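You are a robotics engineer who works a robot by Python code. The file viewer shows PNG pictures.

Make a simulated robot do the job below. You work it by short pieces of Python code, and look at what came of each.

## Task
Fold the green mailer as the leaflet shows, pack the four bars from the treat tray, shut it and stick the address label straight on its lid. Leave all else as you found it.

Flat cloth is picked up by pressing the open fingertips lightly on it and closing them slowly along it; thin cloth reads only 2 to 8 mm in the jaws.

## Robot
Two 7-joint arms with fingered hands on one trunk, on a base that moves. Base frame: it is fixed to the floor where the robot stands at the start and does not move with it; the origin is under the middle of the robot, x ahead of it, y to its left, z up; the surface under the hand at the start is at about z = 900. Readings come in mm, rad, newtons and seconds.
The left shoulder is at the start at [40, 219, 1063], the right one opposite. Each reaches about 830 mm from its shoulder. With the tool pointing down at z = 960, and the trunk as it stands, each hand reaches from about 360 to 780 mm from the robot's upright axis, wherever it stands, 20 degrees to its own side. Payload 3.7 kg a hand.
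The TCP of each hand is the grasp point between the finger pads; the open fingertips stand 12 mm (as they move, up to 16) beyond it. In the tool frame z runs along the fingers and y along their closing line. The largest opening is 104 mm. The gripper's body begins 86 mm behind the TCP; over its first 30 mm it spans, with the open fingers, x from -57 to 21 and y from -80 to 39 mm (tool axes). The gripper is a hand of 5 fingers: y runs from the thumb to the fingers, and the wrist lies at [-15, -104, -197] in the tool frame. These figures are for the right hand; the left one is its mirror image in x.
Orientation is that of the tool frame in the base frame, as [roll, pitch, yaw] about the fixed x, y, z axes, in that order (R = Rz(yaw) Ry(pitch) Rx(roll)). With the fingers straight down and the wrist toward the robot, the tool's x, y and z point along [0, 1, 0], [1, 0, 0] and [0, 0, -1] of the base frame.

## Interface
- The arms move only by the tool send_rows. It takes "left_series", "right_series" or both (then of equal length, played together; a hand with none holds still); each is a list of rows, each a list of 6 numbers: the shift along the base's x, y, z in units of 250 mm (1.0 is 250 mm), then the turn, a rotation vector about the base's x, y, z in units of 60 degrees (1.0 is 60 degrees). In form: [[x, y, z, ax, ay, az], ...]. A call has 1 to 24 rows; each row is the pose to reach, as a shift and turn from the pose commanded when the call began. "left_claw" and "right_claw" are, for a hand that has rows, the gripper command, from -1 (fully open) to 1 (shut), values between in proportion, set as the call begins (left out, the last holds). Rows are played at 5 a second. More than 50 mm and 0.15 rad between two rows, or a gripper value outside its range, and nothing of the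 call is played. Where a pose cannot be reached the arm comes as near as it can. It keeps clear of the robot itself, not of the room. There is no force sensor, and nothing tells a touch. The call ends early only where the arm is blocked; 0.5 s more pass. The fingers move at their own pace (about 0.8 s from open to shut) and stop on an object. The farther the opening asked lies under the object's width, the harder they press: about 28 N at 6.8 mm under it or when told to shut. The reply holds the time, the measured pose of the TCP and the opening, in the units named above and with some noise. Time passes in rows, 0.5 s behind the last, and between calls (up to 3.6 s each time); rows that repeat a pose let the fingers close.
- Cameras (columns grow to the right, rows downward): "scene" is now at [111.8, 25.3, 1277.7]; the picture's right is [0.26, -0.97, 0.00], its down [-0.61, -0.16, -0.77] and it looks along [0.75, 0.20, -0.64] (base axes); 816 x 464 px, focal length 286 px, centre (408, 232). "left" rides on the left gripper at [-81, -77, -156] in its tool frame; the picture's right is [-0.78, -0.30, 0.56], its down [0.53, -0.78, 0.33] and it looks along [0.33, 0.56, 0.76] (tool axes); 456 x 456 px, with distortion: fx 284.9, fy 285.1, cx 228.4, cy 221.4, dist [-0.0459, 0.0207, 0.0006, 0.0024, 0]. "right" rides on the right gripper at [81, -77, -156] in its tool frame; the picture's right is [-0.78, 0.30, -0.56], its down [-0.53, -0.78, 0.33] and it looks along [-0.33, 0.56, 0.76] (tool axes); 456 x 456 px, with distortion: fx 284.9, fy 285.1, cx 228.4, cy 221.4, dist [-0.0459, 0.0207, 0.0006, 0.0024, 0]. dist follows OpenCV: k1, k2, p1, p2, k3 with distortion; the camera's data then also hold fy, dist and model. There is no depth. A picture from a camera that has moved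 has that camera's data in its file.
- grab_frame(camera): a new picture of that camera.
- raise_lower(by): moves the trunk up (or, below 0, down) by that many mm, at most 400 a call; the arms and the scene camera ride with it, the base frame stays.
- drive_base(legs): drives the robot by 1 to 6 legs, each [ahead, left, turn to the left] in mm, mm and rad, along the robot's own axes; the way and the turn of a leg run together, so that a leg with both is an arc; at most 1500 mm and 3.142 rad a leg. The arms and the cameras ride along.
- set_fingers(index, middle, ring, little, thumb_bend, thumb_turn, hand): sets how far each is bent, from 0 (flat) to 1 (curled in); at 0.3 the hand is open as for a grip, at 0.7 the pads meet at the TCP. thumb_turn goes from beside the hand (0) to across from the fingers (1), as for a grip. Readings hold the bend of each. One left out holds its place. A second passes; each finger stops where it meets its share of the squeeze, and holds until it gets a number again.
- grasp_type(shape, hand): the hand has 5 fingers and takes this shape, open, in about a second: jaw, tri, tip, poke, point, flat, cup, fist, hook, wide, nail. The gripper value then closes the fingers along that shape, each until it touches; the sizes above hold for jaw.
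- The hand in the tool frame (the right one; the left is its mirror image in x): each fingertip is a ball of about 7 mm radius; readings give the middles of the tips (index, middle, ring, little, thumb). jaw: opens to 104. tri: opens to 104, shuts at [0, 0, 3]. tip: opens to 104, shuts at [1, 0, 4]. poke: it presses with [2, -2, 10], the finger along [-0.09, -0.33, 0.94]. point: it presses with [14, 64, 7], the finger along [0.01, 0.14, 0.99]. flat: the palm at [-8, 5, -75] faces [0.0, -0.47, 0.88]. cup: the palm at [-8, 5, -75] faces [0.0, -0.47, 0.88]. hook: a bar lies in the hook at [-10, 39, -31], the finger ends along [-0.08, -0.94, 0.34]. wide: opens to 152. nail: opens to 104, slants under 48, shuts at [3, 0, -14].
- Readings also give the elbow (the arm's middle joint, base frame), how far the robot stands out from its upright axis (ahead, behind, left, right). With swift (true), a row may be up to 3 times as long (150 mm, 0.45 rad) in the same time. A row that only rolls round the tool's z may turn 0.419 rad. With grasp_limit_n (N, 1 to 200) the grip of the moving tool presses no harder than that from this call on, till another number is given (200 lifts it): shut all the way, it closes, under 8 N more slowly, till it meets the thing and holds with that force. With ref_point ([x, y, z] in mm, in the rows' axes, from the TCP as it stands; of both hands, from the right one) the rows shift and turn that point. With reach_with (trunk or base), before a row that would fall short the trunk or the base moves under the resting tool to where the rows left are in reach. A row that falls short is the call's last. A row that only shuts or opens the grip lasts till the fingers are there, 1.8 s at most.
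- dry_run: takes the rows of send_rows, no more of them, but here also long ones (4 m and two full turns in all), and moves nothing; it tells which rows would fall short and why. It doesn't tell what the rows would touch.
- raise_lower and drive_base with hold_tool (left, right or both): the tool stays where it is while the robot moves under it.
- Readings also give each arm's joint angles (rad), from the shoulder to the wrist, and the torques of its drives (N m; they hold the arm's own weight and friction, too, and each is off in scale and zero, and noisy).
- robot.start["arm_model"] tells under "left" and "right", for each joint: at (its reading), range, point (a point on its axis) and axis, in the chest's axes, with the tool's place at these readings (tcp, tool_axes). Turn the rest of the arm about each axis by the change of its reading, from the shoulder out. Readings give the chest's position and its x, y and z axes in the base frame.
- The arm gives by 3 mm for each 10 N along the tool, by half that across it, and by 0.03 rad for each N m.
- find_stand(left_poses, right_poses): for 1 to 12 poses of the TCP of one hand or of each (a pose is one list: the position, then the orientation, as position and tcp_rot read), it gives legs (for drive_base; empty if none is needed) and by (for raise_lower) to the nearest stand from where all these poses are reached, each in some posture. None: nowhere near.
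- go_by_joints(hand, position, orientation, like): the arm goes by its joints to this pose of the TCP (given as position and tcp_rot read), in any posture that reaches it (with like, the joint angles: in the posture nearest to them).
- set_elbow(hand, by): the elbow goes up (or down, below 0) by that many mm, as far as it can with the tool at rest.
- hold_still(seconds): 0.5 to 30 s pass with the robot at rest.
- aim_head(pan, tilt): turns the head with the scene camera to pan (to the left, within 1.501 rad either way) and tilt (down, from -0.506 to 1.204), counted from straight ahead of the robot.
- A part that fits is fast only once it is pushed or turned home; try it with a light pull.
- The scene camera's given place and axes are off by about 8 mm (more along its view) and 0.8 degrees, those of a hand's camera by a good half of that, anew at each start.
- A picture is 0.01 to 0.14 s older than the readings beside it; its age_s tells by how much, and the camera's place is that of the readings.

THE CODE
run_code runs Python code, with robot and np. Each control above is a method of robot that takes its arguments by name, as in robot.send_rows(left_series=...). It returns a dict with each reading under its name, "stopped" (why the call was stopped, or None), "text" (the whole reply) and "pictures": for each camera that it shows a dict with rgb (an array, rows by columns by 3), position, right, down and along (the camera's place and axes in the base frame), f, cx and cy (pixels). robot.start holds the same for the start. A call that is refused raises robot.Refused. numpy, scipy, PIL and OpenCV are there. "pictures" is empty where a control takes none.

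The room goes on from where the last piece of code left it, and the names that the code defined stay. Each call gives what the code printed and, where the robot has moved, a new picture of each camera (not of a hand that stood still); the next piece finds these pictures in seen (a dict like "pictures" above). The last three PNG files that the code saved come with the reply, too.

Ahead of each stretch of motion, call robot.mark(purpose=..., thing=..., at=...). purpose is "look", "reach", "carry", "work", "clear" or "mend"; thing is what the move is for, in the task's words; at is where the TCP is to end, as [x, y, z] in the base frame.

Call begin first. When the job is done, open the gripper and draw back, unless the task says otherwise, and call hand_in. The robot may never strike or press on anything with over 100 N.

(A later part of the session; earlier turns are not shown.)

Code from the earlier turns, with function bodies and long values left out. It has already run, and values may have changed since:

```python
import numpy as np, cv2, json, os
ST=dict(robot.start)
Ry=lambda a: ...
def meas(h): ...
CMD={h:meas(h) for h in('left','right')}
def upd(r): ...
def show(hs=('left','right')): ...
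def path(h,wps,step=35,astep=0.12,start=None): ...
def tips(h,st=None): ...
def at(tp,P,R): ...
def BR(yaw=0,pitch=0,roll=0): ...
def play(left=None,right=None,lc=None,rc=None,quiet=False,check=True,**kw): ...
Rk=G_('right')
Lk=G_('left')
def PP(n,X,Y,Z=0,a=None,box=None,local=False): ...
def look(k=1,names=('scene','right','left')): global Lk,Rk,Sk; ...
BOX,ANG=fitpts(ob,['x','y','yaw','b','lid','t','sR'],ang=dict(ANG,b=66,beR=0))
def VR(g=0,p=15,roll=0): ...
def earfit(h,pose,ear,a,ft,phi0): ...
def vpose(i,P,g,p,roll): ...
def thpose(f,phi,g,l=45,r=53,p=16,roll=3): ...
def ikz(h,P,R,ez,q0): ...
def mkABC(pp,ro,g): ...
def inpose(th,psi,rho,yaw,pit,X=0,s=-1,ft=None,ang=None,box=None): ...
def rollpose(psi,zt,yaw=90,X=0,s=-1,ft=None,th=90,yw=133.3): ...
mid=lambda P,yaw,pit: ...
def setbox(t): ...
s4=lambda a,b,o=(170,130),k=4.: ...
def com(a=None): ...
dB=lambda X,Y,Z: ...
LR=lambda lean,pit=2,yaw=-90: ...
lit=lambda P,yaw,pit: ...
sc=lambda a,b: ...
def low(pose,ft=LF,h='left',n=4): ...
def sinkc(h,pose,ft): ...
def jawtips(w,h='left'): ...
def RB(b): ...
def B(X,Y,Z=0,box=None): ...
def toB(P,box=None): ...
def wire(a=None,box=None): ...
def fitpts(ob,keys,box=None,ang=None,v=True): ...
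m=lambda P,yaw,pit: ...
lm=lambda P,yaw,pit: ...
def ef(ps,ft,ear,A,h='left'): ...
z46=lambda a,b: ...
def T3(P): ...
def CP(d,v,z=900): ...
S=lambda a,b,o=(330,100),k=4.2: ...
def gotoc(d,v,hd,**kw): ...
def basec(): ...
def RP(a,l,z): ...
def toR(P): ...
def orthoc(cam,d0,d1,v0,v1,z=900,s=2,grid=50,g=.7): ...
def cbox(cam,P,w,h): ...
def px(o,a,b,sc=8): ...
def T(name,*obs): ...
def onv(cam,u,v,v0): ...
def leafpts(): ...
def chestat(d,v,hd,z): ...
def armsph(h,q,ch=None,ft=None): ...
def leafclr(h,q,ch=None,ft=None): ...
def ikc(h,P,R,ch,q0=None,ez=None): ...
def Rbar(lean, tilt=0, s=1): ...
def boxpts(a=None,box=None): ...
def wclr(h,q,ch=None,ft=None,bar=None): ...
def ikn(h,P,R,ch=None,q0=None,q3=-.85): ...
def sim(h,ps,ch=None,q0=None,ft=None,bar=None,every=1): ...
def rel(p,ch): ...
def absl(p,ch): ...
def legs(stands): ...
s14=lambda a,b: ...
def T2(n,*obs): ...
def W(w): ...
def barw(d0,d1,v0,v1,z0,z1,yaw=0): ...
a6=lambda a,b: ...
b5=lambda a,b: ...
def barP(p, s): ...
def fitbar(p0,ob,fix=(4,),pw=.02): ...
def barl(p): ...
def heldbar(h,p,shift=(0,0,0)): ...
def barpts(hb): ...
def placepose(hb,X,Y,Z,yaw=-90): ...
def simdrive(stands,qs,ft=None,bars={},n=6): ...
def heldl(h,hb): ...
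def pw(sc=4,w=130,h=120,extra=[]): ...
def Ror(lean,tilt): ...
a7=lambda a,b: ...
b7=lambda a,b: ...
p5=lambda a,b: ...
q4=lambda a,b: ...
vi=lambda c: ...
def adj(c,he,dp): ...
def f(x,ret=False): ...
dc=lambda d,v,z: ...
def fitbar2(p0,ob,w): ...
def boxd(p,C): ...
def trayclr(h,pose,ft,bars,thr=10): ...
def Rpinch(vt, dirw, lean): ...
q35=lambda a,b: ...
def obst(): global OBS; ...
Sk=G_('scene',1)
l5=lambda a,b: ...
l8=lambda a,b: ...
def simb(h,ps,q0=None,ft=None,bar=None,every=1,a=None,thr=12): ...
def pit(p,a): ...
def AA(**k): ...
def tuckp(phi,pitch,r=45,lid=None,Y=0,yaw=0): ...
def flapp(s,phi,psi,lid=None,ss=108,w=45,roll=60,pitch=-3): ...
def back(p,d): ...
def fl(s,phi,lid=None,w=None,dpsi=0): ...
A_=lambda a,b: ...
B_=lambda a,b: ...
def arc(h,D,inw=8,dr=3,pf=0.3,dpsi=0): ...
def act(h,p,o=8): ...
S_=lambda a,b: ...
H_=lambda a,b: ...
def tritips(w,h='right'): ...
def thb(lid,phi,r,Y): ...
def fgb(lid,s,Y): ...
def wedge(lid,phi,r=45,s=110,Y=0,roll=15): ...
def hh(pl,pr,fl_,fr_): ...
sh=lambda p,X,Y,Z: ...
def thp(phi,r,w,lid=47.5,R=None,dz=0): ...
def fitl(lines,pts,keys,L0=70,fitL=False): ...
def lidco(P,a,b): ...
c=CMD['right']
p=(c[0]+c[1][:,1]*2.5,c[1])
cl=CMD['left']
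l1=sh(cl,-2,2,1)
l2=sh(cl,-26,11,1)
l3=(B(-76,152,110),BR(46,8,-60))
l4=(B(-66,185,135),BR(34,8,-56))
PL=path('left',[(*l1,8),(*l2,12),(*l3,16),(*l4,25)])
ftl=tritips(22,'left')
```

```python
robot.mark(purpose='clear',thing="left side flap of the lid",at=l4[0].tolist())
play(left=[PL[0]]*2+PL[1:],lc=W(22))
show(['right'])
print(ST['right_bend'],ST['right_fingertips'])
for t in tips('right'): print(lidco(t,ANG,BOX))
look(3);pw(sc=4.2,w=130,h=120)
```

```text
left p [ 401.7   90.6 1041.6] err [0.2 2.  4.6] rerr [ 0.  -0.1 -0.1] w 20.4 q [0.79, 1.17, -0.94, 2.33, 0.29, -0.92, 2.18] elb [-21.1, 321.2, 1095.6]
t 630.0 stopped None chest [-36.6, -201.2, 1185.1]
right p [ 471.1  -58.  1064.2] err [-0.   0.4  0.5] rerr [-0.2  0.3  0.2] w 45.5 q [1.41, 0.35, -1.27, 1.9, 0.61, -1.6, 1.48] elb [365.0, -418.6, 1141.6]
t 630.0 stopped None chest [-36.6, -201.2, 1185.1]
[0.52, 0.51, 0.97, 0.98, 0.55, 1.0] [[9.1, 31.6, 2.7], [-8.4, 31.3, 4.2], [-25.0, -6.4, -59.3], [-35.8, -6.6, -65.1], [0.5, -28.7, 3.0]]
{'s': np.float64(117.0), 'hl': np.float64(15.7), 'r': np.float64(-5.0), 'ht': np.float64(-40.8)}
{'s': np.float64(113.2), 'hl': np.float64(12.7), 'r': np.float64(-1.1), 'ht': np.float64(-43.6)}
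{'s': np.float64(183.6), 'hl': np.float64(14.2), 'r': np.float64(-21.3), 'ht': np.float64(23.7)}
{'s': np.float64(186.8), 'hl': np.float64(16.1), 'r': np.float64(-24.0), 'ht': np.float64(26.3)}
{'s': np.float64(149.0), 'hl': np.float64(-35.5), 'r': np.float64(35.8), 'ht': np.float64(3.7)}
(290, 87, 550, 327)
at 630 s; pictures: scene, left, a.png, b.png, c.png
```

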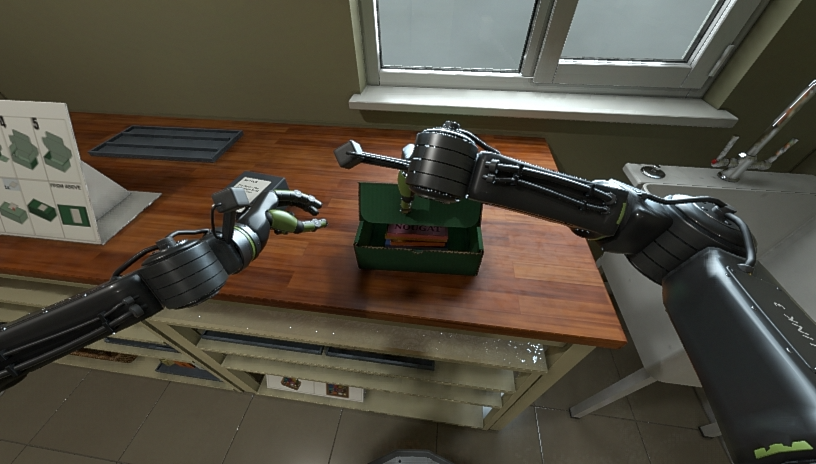

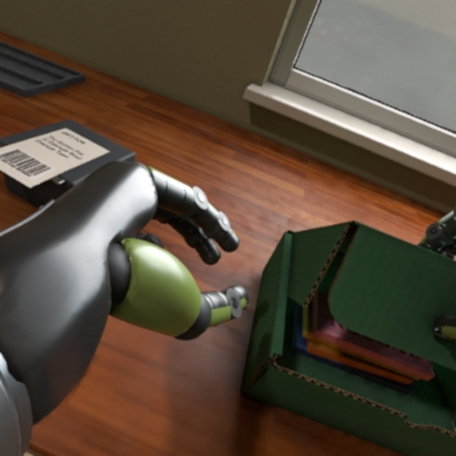

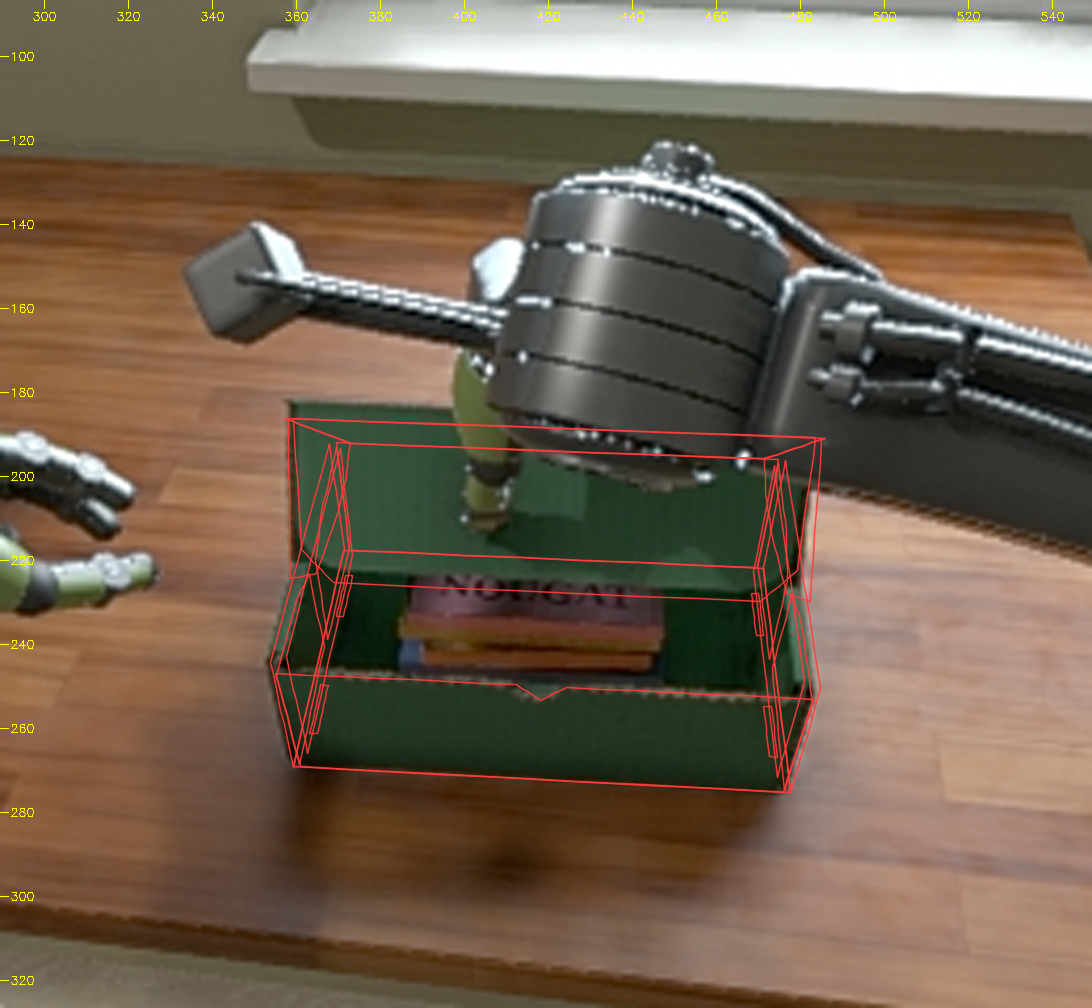

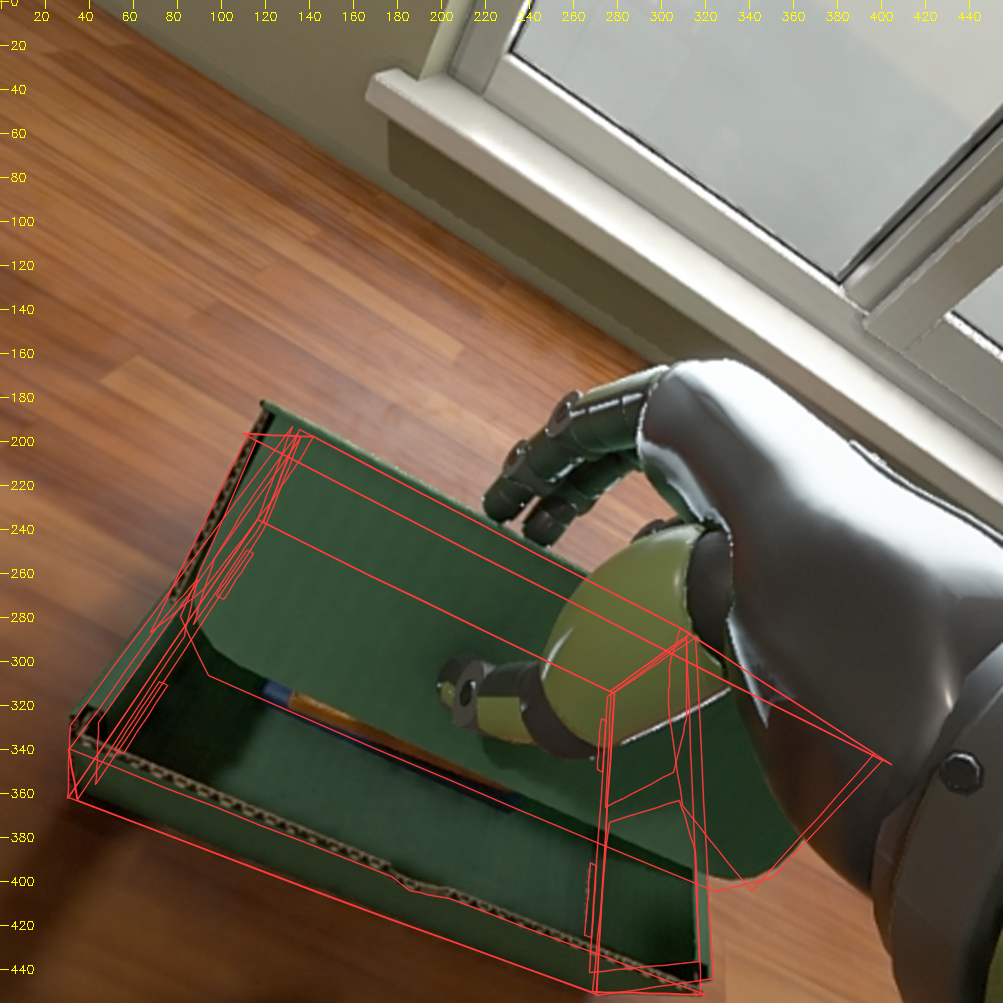

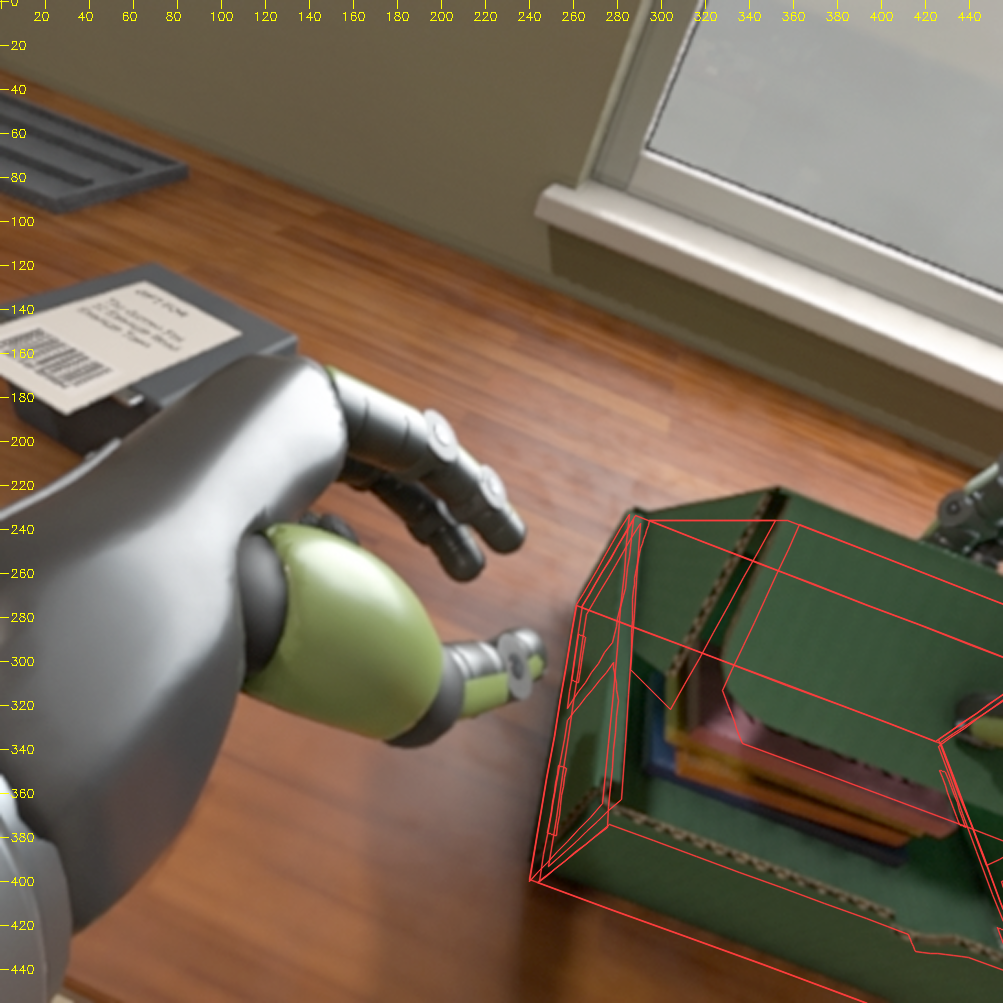

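```python
LD4=Lk
o=(290,87)
ln=[(Rk,'t','tip',H_(230,658)),(Rk,'t','tip',H_(480,778)),(Rk,'t','tip',H_(700,873)),(Lk,'t','tip',H_(770,727)),(Lk,'t','tip',H_(940,790)),(Sk,'t','tip',S_(450,577)),(Sk,'t','tip',S_(650,586)),
(Lk,'lid',314.5,H_(900,531)),(Rk,'lid',314.5,H_(450,497)),(Sk,'lid',314.5,S_(400,407)),(Rk,'f',-159,H_(200,785)),(Rk,'f',-159,H_(600,948)),(Lk,'f',-159,H_(750,860)),(Sk,'f',-159,S_(400,677)),(Sk,'f',-159,S_(700,692))]
pt=[(Lk,'lid',314.5,112.5,H_(780,488)),(Rk,'lid',314.5,112.5,H_(263,402)),(Sk,'lid',314.5,112.5,S_(291,402)),(Sk,'floor',-81,124,S_(296,762)),(Sk,'floor',-81,-124,S_(790,788)),(Lk,'s'+'L',80.5,203.5,H_(632,510)),(Lk,'floor',-81,124,H_(536,868))]
b1,a1,L1=fitl(ln,pt,['X','Y','yaw','lid','t','f'],L0=72)
for t in tips('right'): print(lidco(t,a1,b1))
print(toB(PP('t',314.5+72,0,0,AA(t=a1['t'],lid=64))),toB(PP('f',-159,0,0,a1)))
```

```text
[0.9, -1.4, -0.4, 0.4, 1.6, -1.6, -1.2, 0.6, 1.4, -1.7, -0.4, 0.0, 1.3, -1.2, -0.5, 5.3, 0.4, 0.5, -0.9, -0.9, -1.7, -0.6, -0.8, -0.3, 0.6, 0.3, -0.6, -2.7, -0.4] {'X': np.float64(3.8), 'Y': np.float64(-0.7), 'yaw': np.float64(-0.9), 'lid': np.float64(-2.4), 't': np.float64(-3.7), 'f': np.float64(-0.4)} lid 46.8 t 101.8 L 72
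{'s': np.float64(120.6), 'hl': np.float64(7.8), 'r': np.float64(-0.6), 'ht': np.float64(-35.2)}
{'s': np.float64(116.6), 'hl': np.float64(5.2), 'r': np.float64(2.8), 'ht': np.float64(-38.6)}
{'s': np.float64(186.6), 'hl': np.float64(4.1), 'r': np.float64(-10.5), 'ht': np.float64(30.1)}
{'s': np.float64(189.7), 'hl': np.float64(5.9), 'r': np.float64(-12.9), 'ht': np.float64(32.8)}
{'s': np.float64(150.4), 'hl': np.float64(-44.5), 'r': np.float64(44.5), 'ht': np.float64(4.6)}
[-75.6   0.   80.4] [-86.7  -0.   78.7]
at 630 s; pictures: none, as the robot has not moved
```

```python
BOX['c']=B(3,-0.5,0);BOX['yaw']=10.6;ANG.update(lid=46.5,t=104.5,f=85.5)
def rotH(p,D,dr=0):
    H=B(81.4,0,79.5);Rr=RB(BOX)@Ry(-D)@RB(BOX).T;v=Rr@(p[0]-H)
    u=RB(BOX).T@v;k=1-dr/np.hypot(u[0],u[2]);u[0]*=k;u[2]*=k
    return (H+RB(BOX)@u,Rr@p[1])
W0=CMD['right']
P=[rotH(W0,D) for D in np.linspace(0,16,6)[1:]]
robot.mark(purpose='work',thing="lid of the green mailer",at=rotH(W0,24)[0].tolist())
play(right=P)
ANG.update(lid=61.5)
print(ST['right_bend'],ST['right_fingertips'])
for t in tips('right'): print(lidco(t,ANG,BOX))
look(3);pw(sc=4.2,w=130,h=120)
```

```text
right p [ 452.4  -60.9 1030.9] err [-0.7  0.9  1. ] rerr [-0.1  0.3 -0. ] w 44.3 q [1.33, 0.37, -1.48, 2.09, 0.18, -1.63, 1.65] elb [366.4, -426.2, 1114.4]
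t 631.3 stopped None chest [-36.7, -200.5, 1184.9]
[0.52, 0.51, 0.97, 0.98, 0.54, 1.0] [[9.1, 31.6, 2.7], [-8.4, 31.3, 4.2], [-25.0, -6.4, -59.3], [-35.8, -6.6, -65.1], [-0.2, -27.3, 3.2]]
{'s': np.float64(120.7), 'hl': np.float64(6.0), 'r': np.float64(2.8), 'ht': np.float64(-34.7)}
{'s': np.float64(116.7), 'hl': np.float64(3.3), 'r': np.float64(6.4), 'ht': np.float64(-37.9)}
{'s': np.float64(186.8), 'hl': np.float64(0.3), 'r': np.float64(-8.3), 'ht': np.float64(30.7)}
{'s': np.float64(190.1), 'hl': np.float64(2.0), 'r': np.float64(-10.7), 'ht': np.float64(33.5)}
{'s': np.float64(148.3), 'hl': np.float64(-46.1), 'r': np.float64(46.4), 'ht': np.float64(5.0)}
(291, 85, 551, 325)
at 631 s; pictures: scene, right, a.png, b.png, c.png
```

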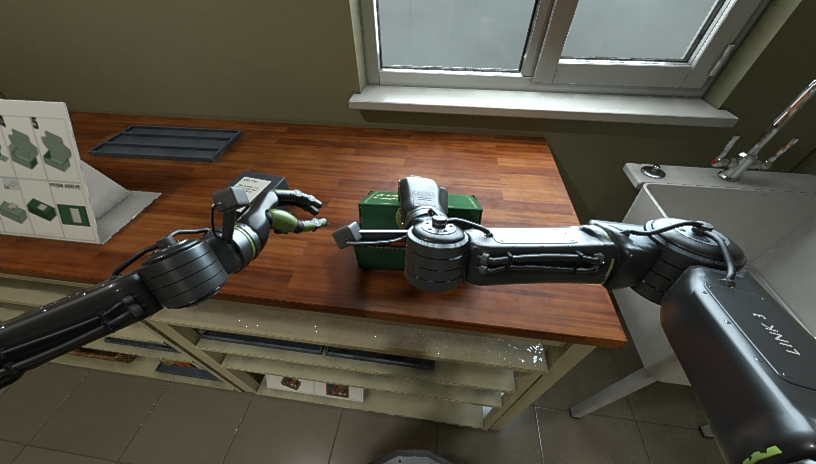

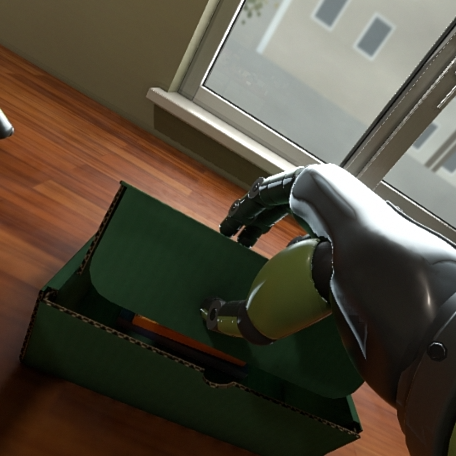

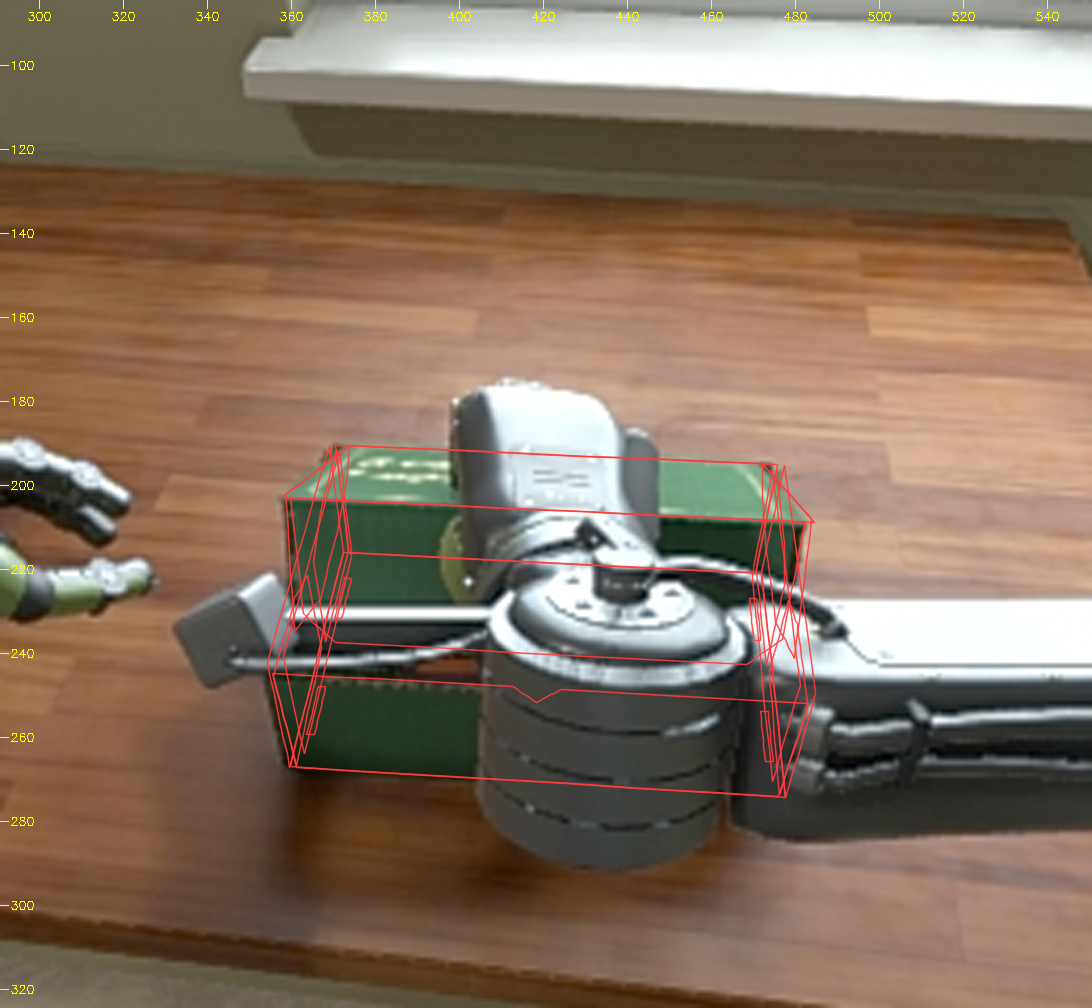

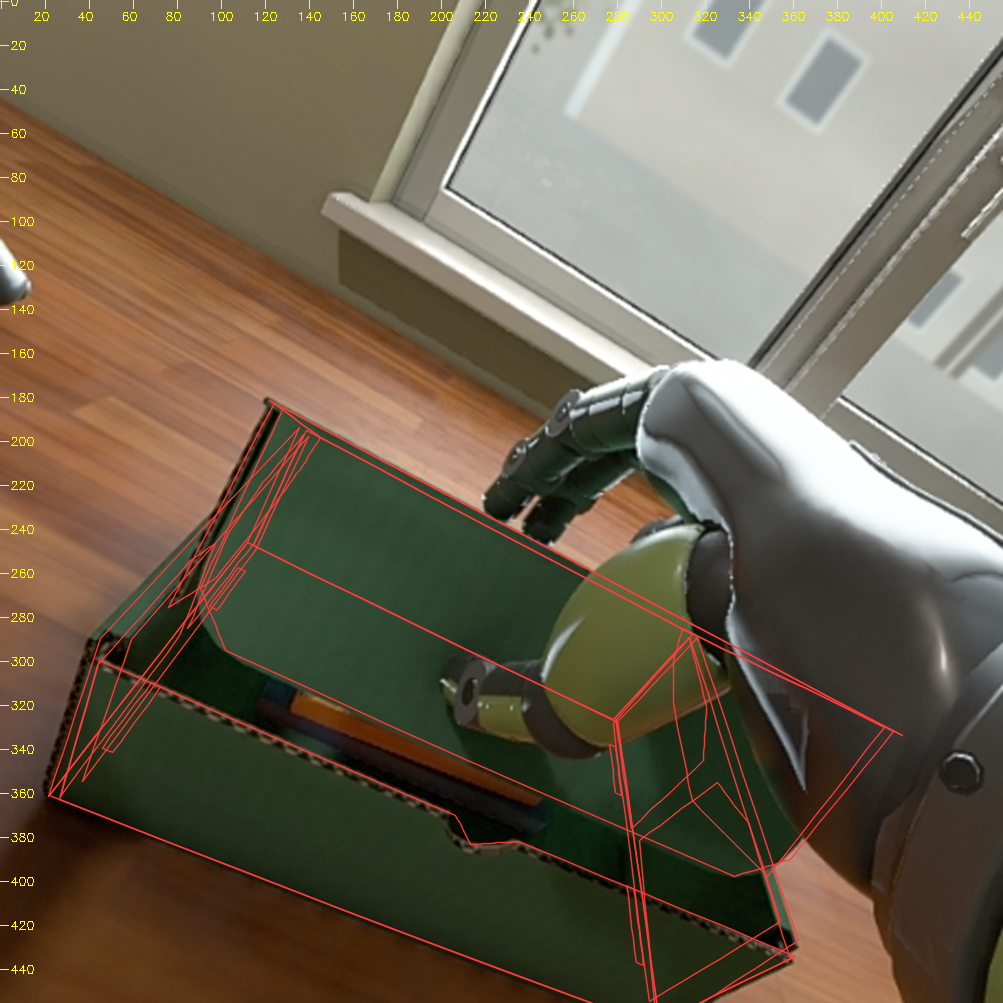

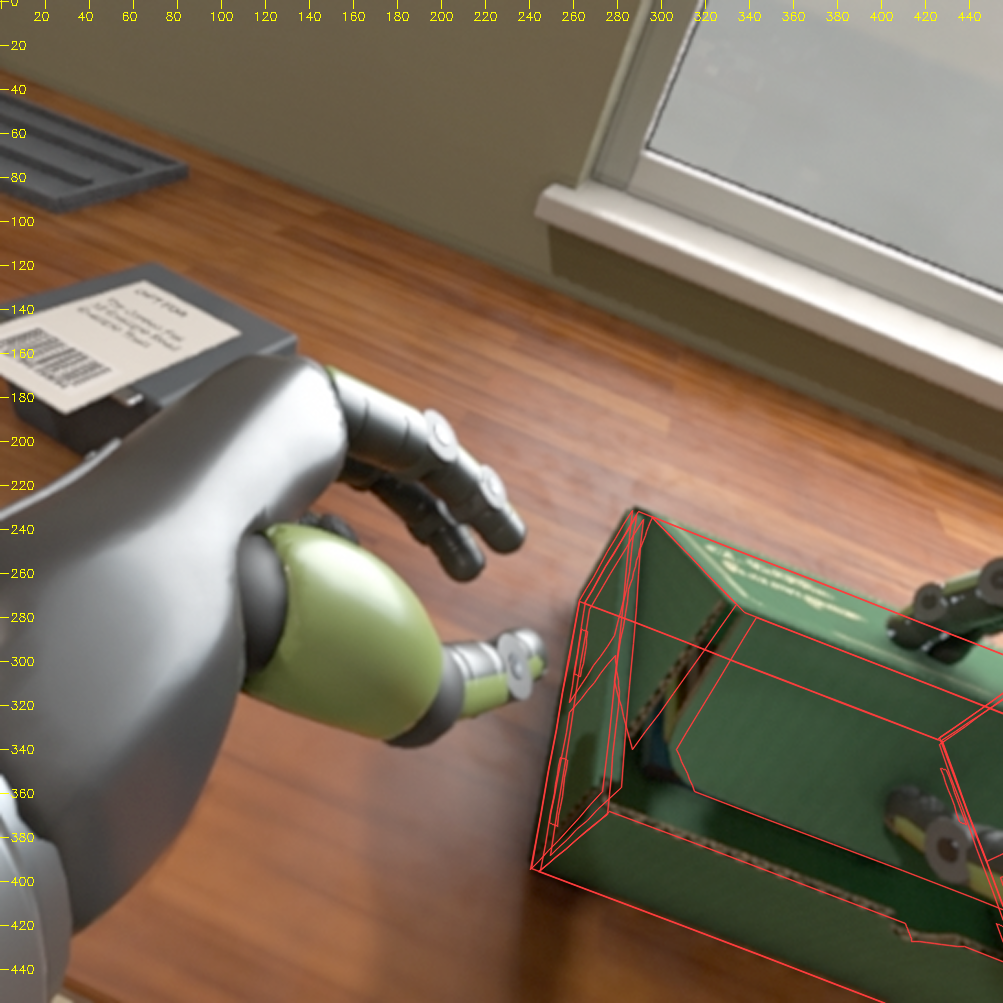

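```python
P=[rotH(W0,D) for D in(20,23.5)]
pf=np.array([0.3,31.5,3.5]);pe=P[-1];Fc=pe[0]+pe[1]@pf
def rock(a,dz=0): return at(pf,Fc+[0,0,dz],pit(pe,a)[1])
P+=[rock(a,dz) for a,dz in((-6,-.5),(-13,-1.5),(-20,-3),(-25,-4))]
q=simb('right',P,None,None,None,1,AA(lid=69,t=97),10)
play(right=P)
ANG.update(lid=70,t=97)
print(ST['right_bend'],ST['right_fingertips'])
for t in tips('right'): print(lidco(t,ANG,BOX),toB(t).round())
look(3);pw(sc=4.2,w=130,h=120)
```

```text
[-51.  27. 119.] e0 m0.41(4) sw339 q5,6=-0.3,-1.6 elb [-277. -272.   61.]  | thumb/t:-8 middle/lid:2 index/lid:4 littleP/lid:8 littleP/t:8 little/lid:9 little/t:9
[-53.  27. 111.] e0 m0.41(4) sw338 q5,6=-0.4,-1.4 elb [-323. -250.   21.]  | thumb/t:-7 middle/lid:-6 index/lid:-3 littleP/lid:-1 littleP/t:-1 little/lid:-0 little/t:-0 ring/lid:2 ring/t:2 ringP/lid:4 ringP/t:6 thumb/f:10
[-55.  27. 113.] e0 m0.41(4) sw339 q5,6=-0.3,-1.5 elb [-312. -238.   29.]  | middle/lid:-6 thumb/t:-6 index/lid:-3 littleP/t:2 littleP/lid:2 little/t:3 little/lid:3 ring/t:5 ring/lid:5 ringP/lid:7 ringP/t:9
[-56.  27. 116.] e0 m0.35(6) sw345 q5,6=-0.2,-1.7 elb [-289. -236.   48.]  | middle/lid:-7 index/lid:-4 thumb/t:-1 littleP/lid:6 littleP/t:6 little/lid:7 little/t:7 ring/t:8 ring/lid:8 ringP/lid:9
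[-57.  27. 118.] e0 m0.25(6) sw356 q5,6=0.0,-1.8 elb [-265. -238.   71.]  | middle/lid:-8 index/lid:-5 thumb/t:2 littleP/lid:9 littleP/t:9 little/lid:10 little/t:10
[-58.  27. 120.] e0 m0.20(6) sw366 q5,6=0.1,-1.8 elb [-250. -242.   90.]  | middle/lid:-7 index/lid:-6 thumb/t:5
right p [ 444.5  -63.1 1021.8] err [1.1 0.5 0.3] rerr [ 0.2 -0.2  0.1] w 37.2 q [1.34, 0.36, -1.32, 1.99, 0.54, -1.62, 1.56] elb [366.9, -426.6, 1120.4]
t 632.9 stopped None chest [-36.2, -201.3, 1183.5]
[0.52, 0.51, 0.97, 0.98, 0.6, 1.0] [[9.1, 31.6, 2.7], [-8.7, 31.5, 2.4], [-25.0, -6.4, -59.3], [-35.8, -6.6, -65.1], [1.8, -21.2, 3.3]]
{'s': np.float64(116.7), 'hl': np.float64(5.3), 'r': np.float64(-0.6), 'ht': np.float64(-38.6)} [-26.  37. 126.]
{'s': np.float64(115.0), 'hl': np.float64(2.6), 'r': np.float64(2.2), 'ht': np.float64(-40.0)} [-25.  20. 123.]
{'s': np.float64(178.7), 'hl': np.float64(28.5), 'r': np.float64(-31.2), 'ht': np.float64(20.0)} [-75.  -8. 170.]
{'s': np.float64(180.9), 'hl': np.float64(31.4), 'r': np.float64(-34.3), 'ht': np.float64(21.9)} [-76. -20. 174.]
{'s': np.float64(159.1), 'hl': np.float64(-26.2), 'r': np.float64(25.5), 'ht': np.float64(7.3)} [-77.  30. 112.]
(290, 85, 550, 325)
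at 633 s; pictures: scene, right, a.png, b.png, c.png
```

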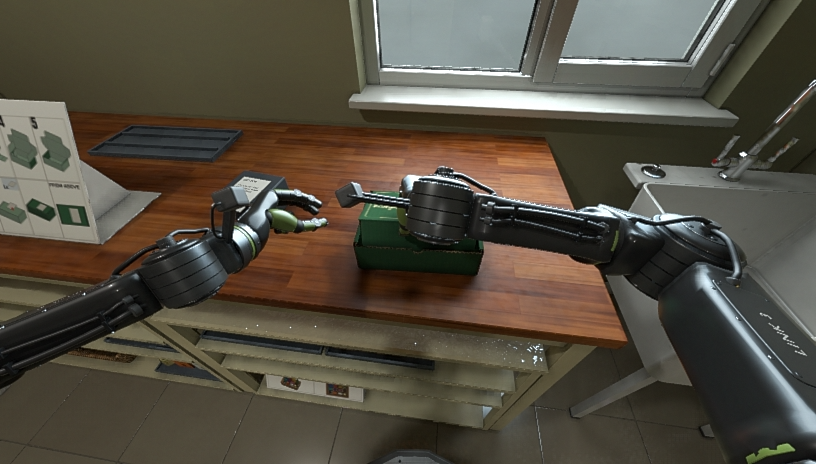

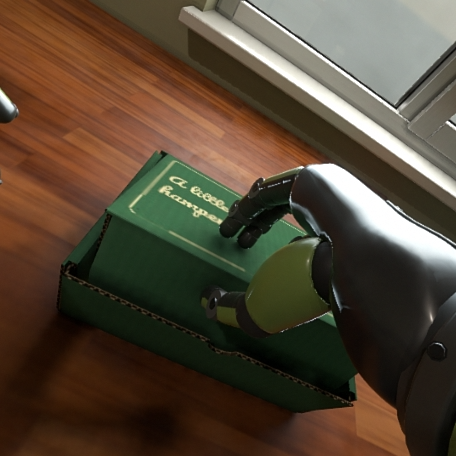

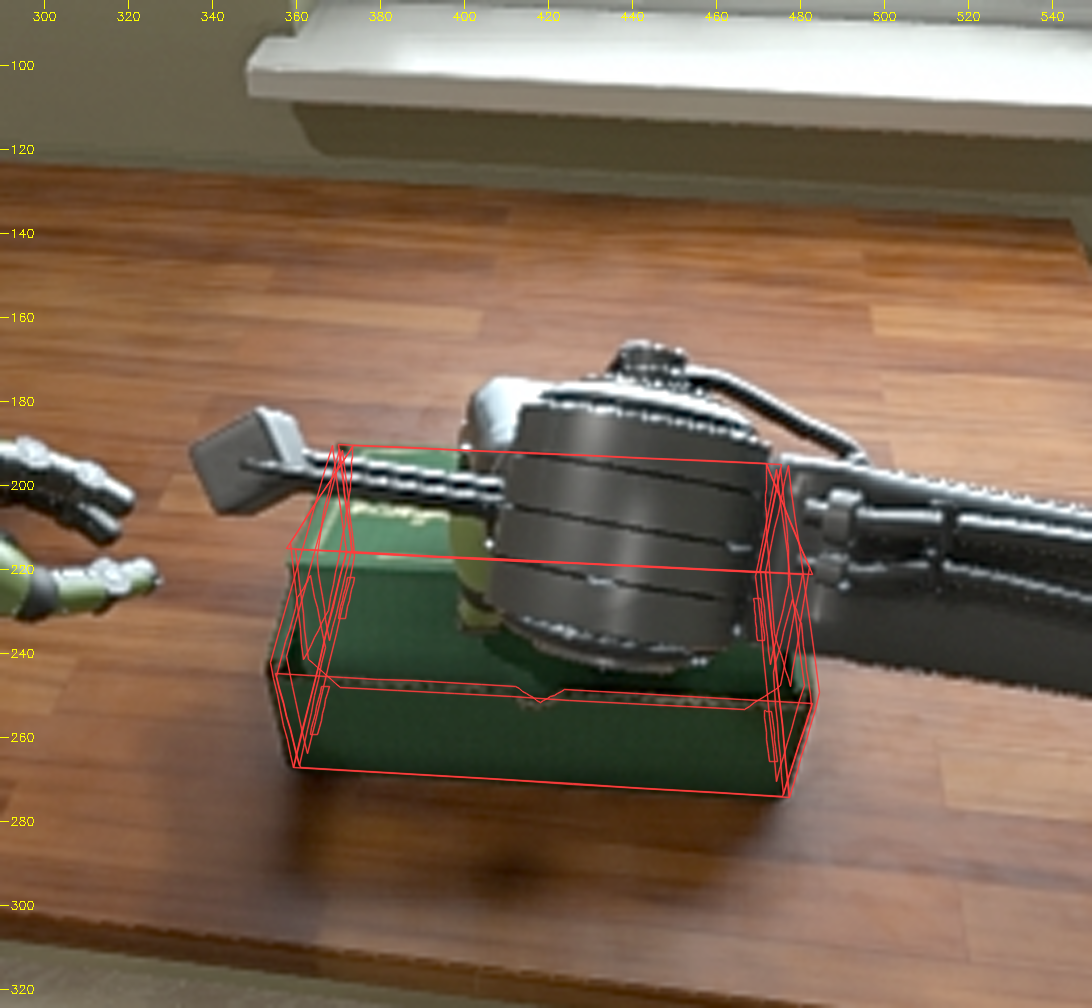

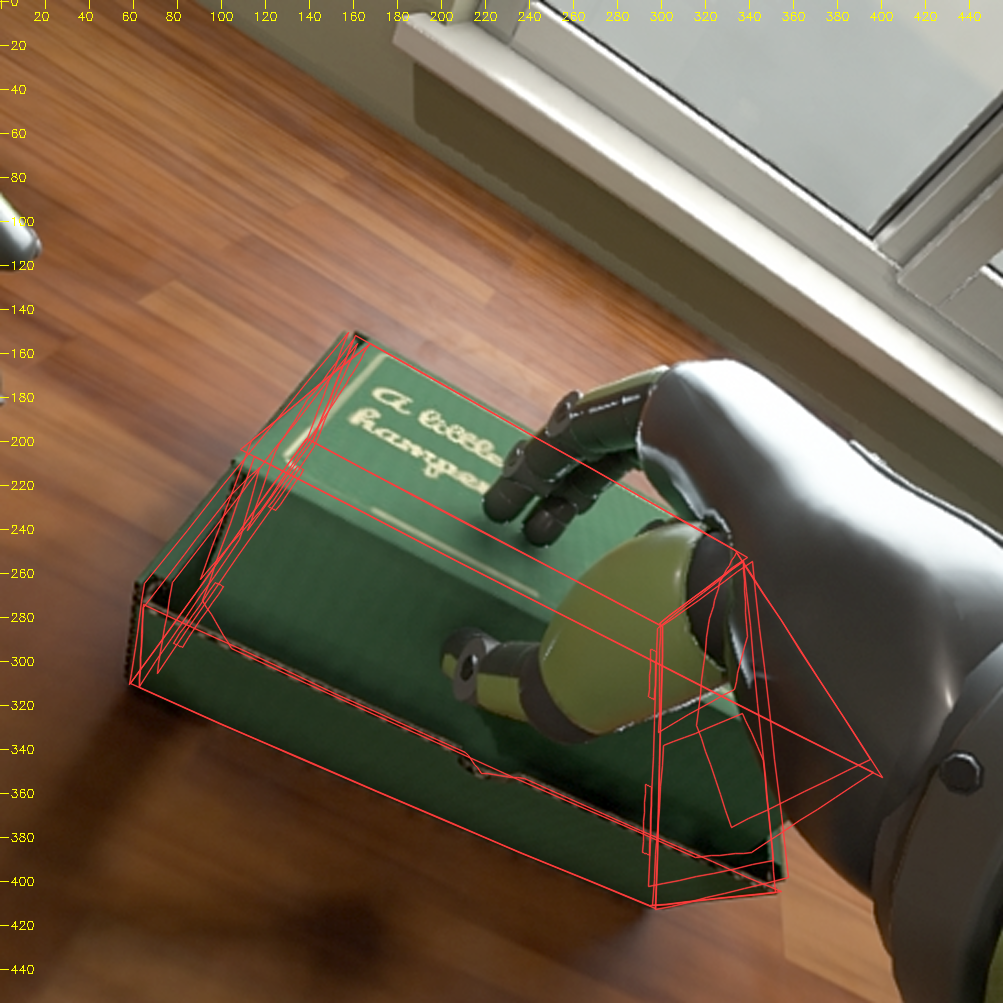

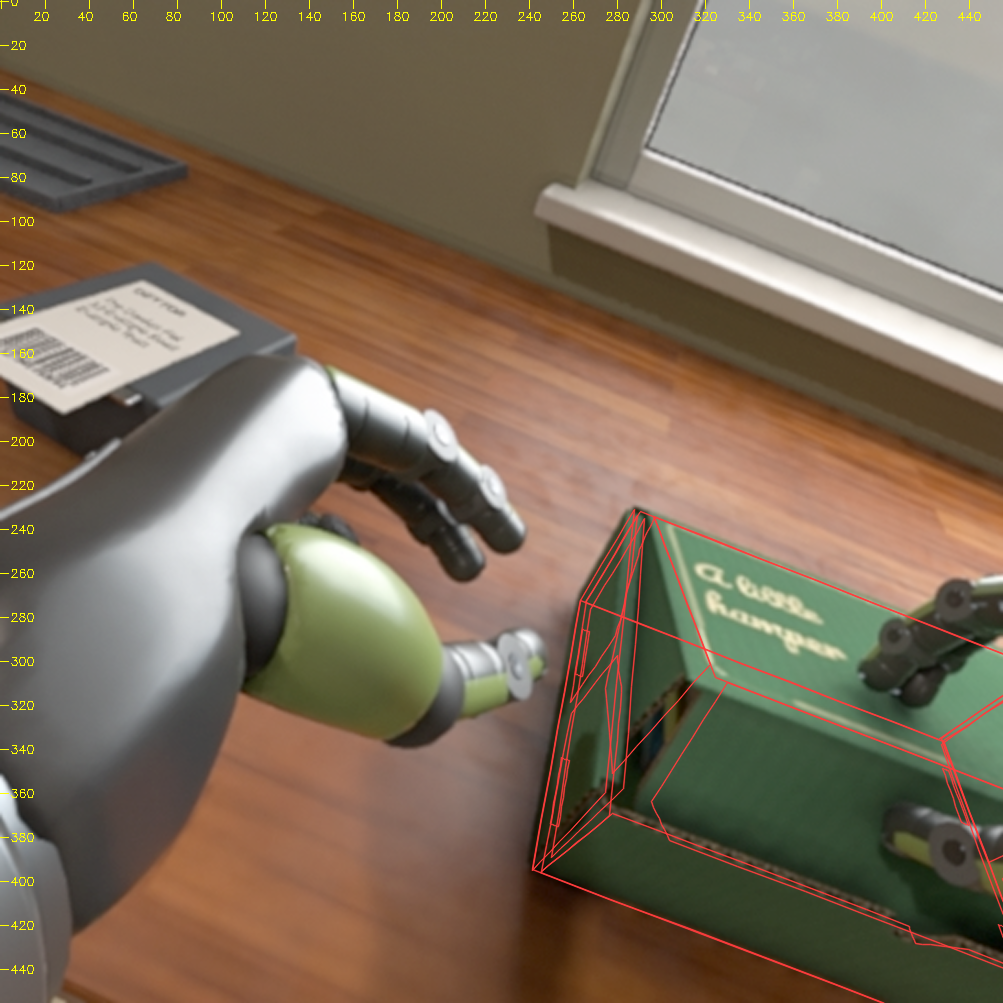

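```python
r=upd(robot.set_fingers(hand='right',thumb_bend=0.33,thumb_turn=1.0))
print(ST['right_bend'],ST['right_fingertips'])
c=CMD['right'];Fc=c[0]+c[1]@pf
P=[at(pf,rotH((Fc,c[1]),D)[0],c[1]) for D in(4,8,12,15.5,18.5,21)]
q=simb('right',P,None,None,None,2,AA(lid=93.5,t=90),6)
assert ST['right_fingertips'][4][1]<-45
play(right=P)
ANG.update(lid=92,t=90)
print(ST['right_bend'],ST['right_fingertips'],ST['right_joint torques'])
for t in tips('right'): print(lidco(t,ANG,BOX),toB(t).round())
look(3);pw(sc=4.2,w=130,h=120)
```

```text
[0.52, 0.51, 0.97, 0.98, 0.34, 0.98] [[9.1, 31.6, 2.7], [-8.7, 31.5, 2.4], [-25.0, -6.4, -59.3], [-35.8, -6.6, -65.1], [-0.9, -56.0, 3.1]]
[-61.  27. 112.] e0 m0.23(6) sw364 q5,6=0.2,-1.8 elb [-236. -267.  111.]  | 
[-65.  27.  96.] e0 m0.23(6) sw362 q5,6=0.1,-1.8 elb [-258. -252.   79.]  | 
[-66.  27.  83.] e0 m0.25(6) sw361 q5,6=0.1,-1.8 elb [-270. -249.   65.]  | middle/lid:4
[-66.  27.  78.] e0 m0.26(6) sw362 q5,6=0.0,-1.7 elb [-275. -247.   59.]  | middle/lid:-1 index/lid:2
right p [435.9 -64.4 982.9] err [0.9 0.8 2.9] rerr [ 0.4 -0.5  0.1] w 72.1 q [1.27, 0.38, -1.4, 2.01, 0.44, -1.59, 1.61] elb [358.4, -427.6, 1100.1]
t 635.6 stopped None chest [-36.8, -201.6, 1185.1]
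[0.52, 0.52, 0.97, 0.98, 0.33, 0.98] [[9.1, 31.6, 2.7], [-8.3, 31.3, 3.0], [-25.0, -6.4, -59.3], [-35.8, -6.6, -65.1], [-0.9, -56.0, 3.1]] [10.41, -0.62, 1.71, 0.79, 0.28, -0.16, -0.02]
{'s': np.float64(115.6), 'hl': np.float64(10.1), 'r': np.float64(-10.1), 'ht': np.float64(-39.4)} [-34.  38.  88.]
{'s': np.float64(115.1), 'hl': np.float64(6.4), 'r': np.float64(-6.4), 'ht': np.float64(-39.9)} [-34.  20.  84.]
{'s': np.float64(164.7), 'hl': np.float64(54.5), 'r': np.float64(-54.5), 'ht': np.float64(9.7)} [-84.  -8. 131.]
{'s': np.float64(165.6), 'hl': np.float64(58.0), 'r': np.float64(-58.0), 'ht': np.float64(10.6)} [-85. -20. 135.]
{'s': np.float64(200.6), 'hl': np.float64(-11.5), 'r': np.float64(11.5), 'ht': np.float64(45.6)} [-119.   28.   64.]
(290, 86, 550, 326)
at 636 s; pictures: scene, right, a.png, b.png, c.png
```

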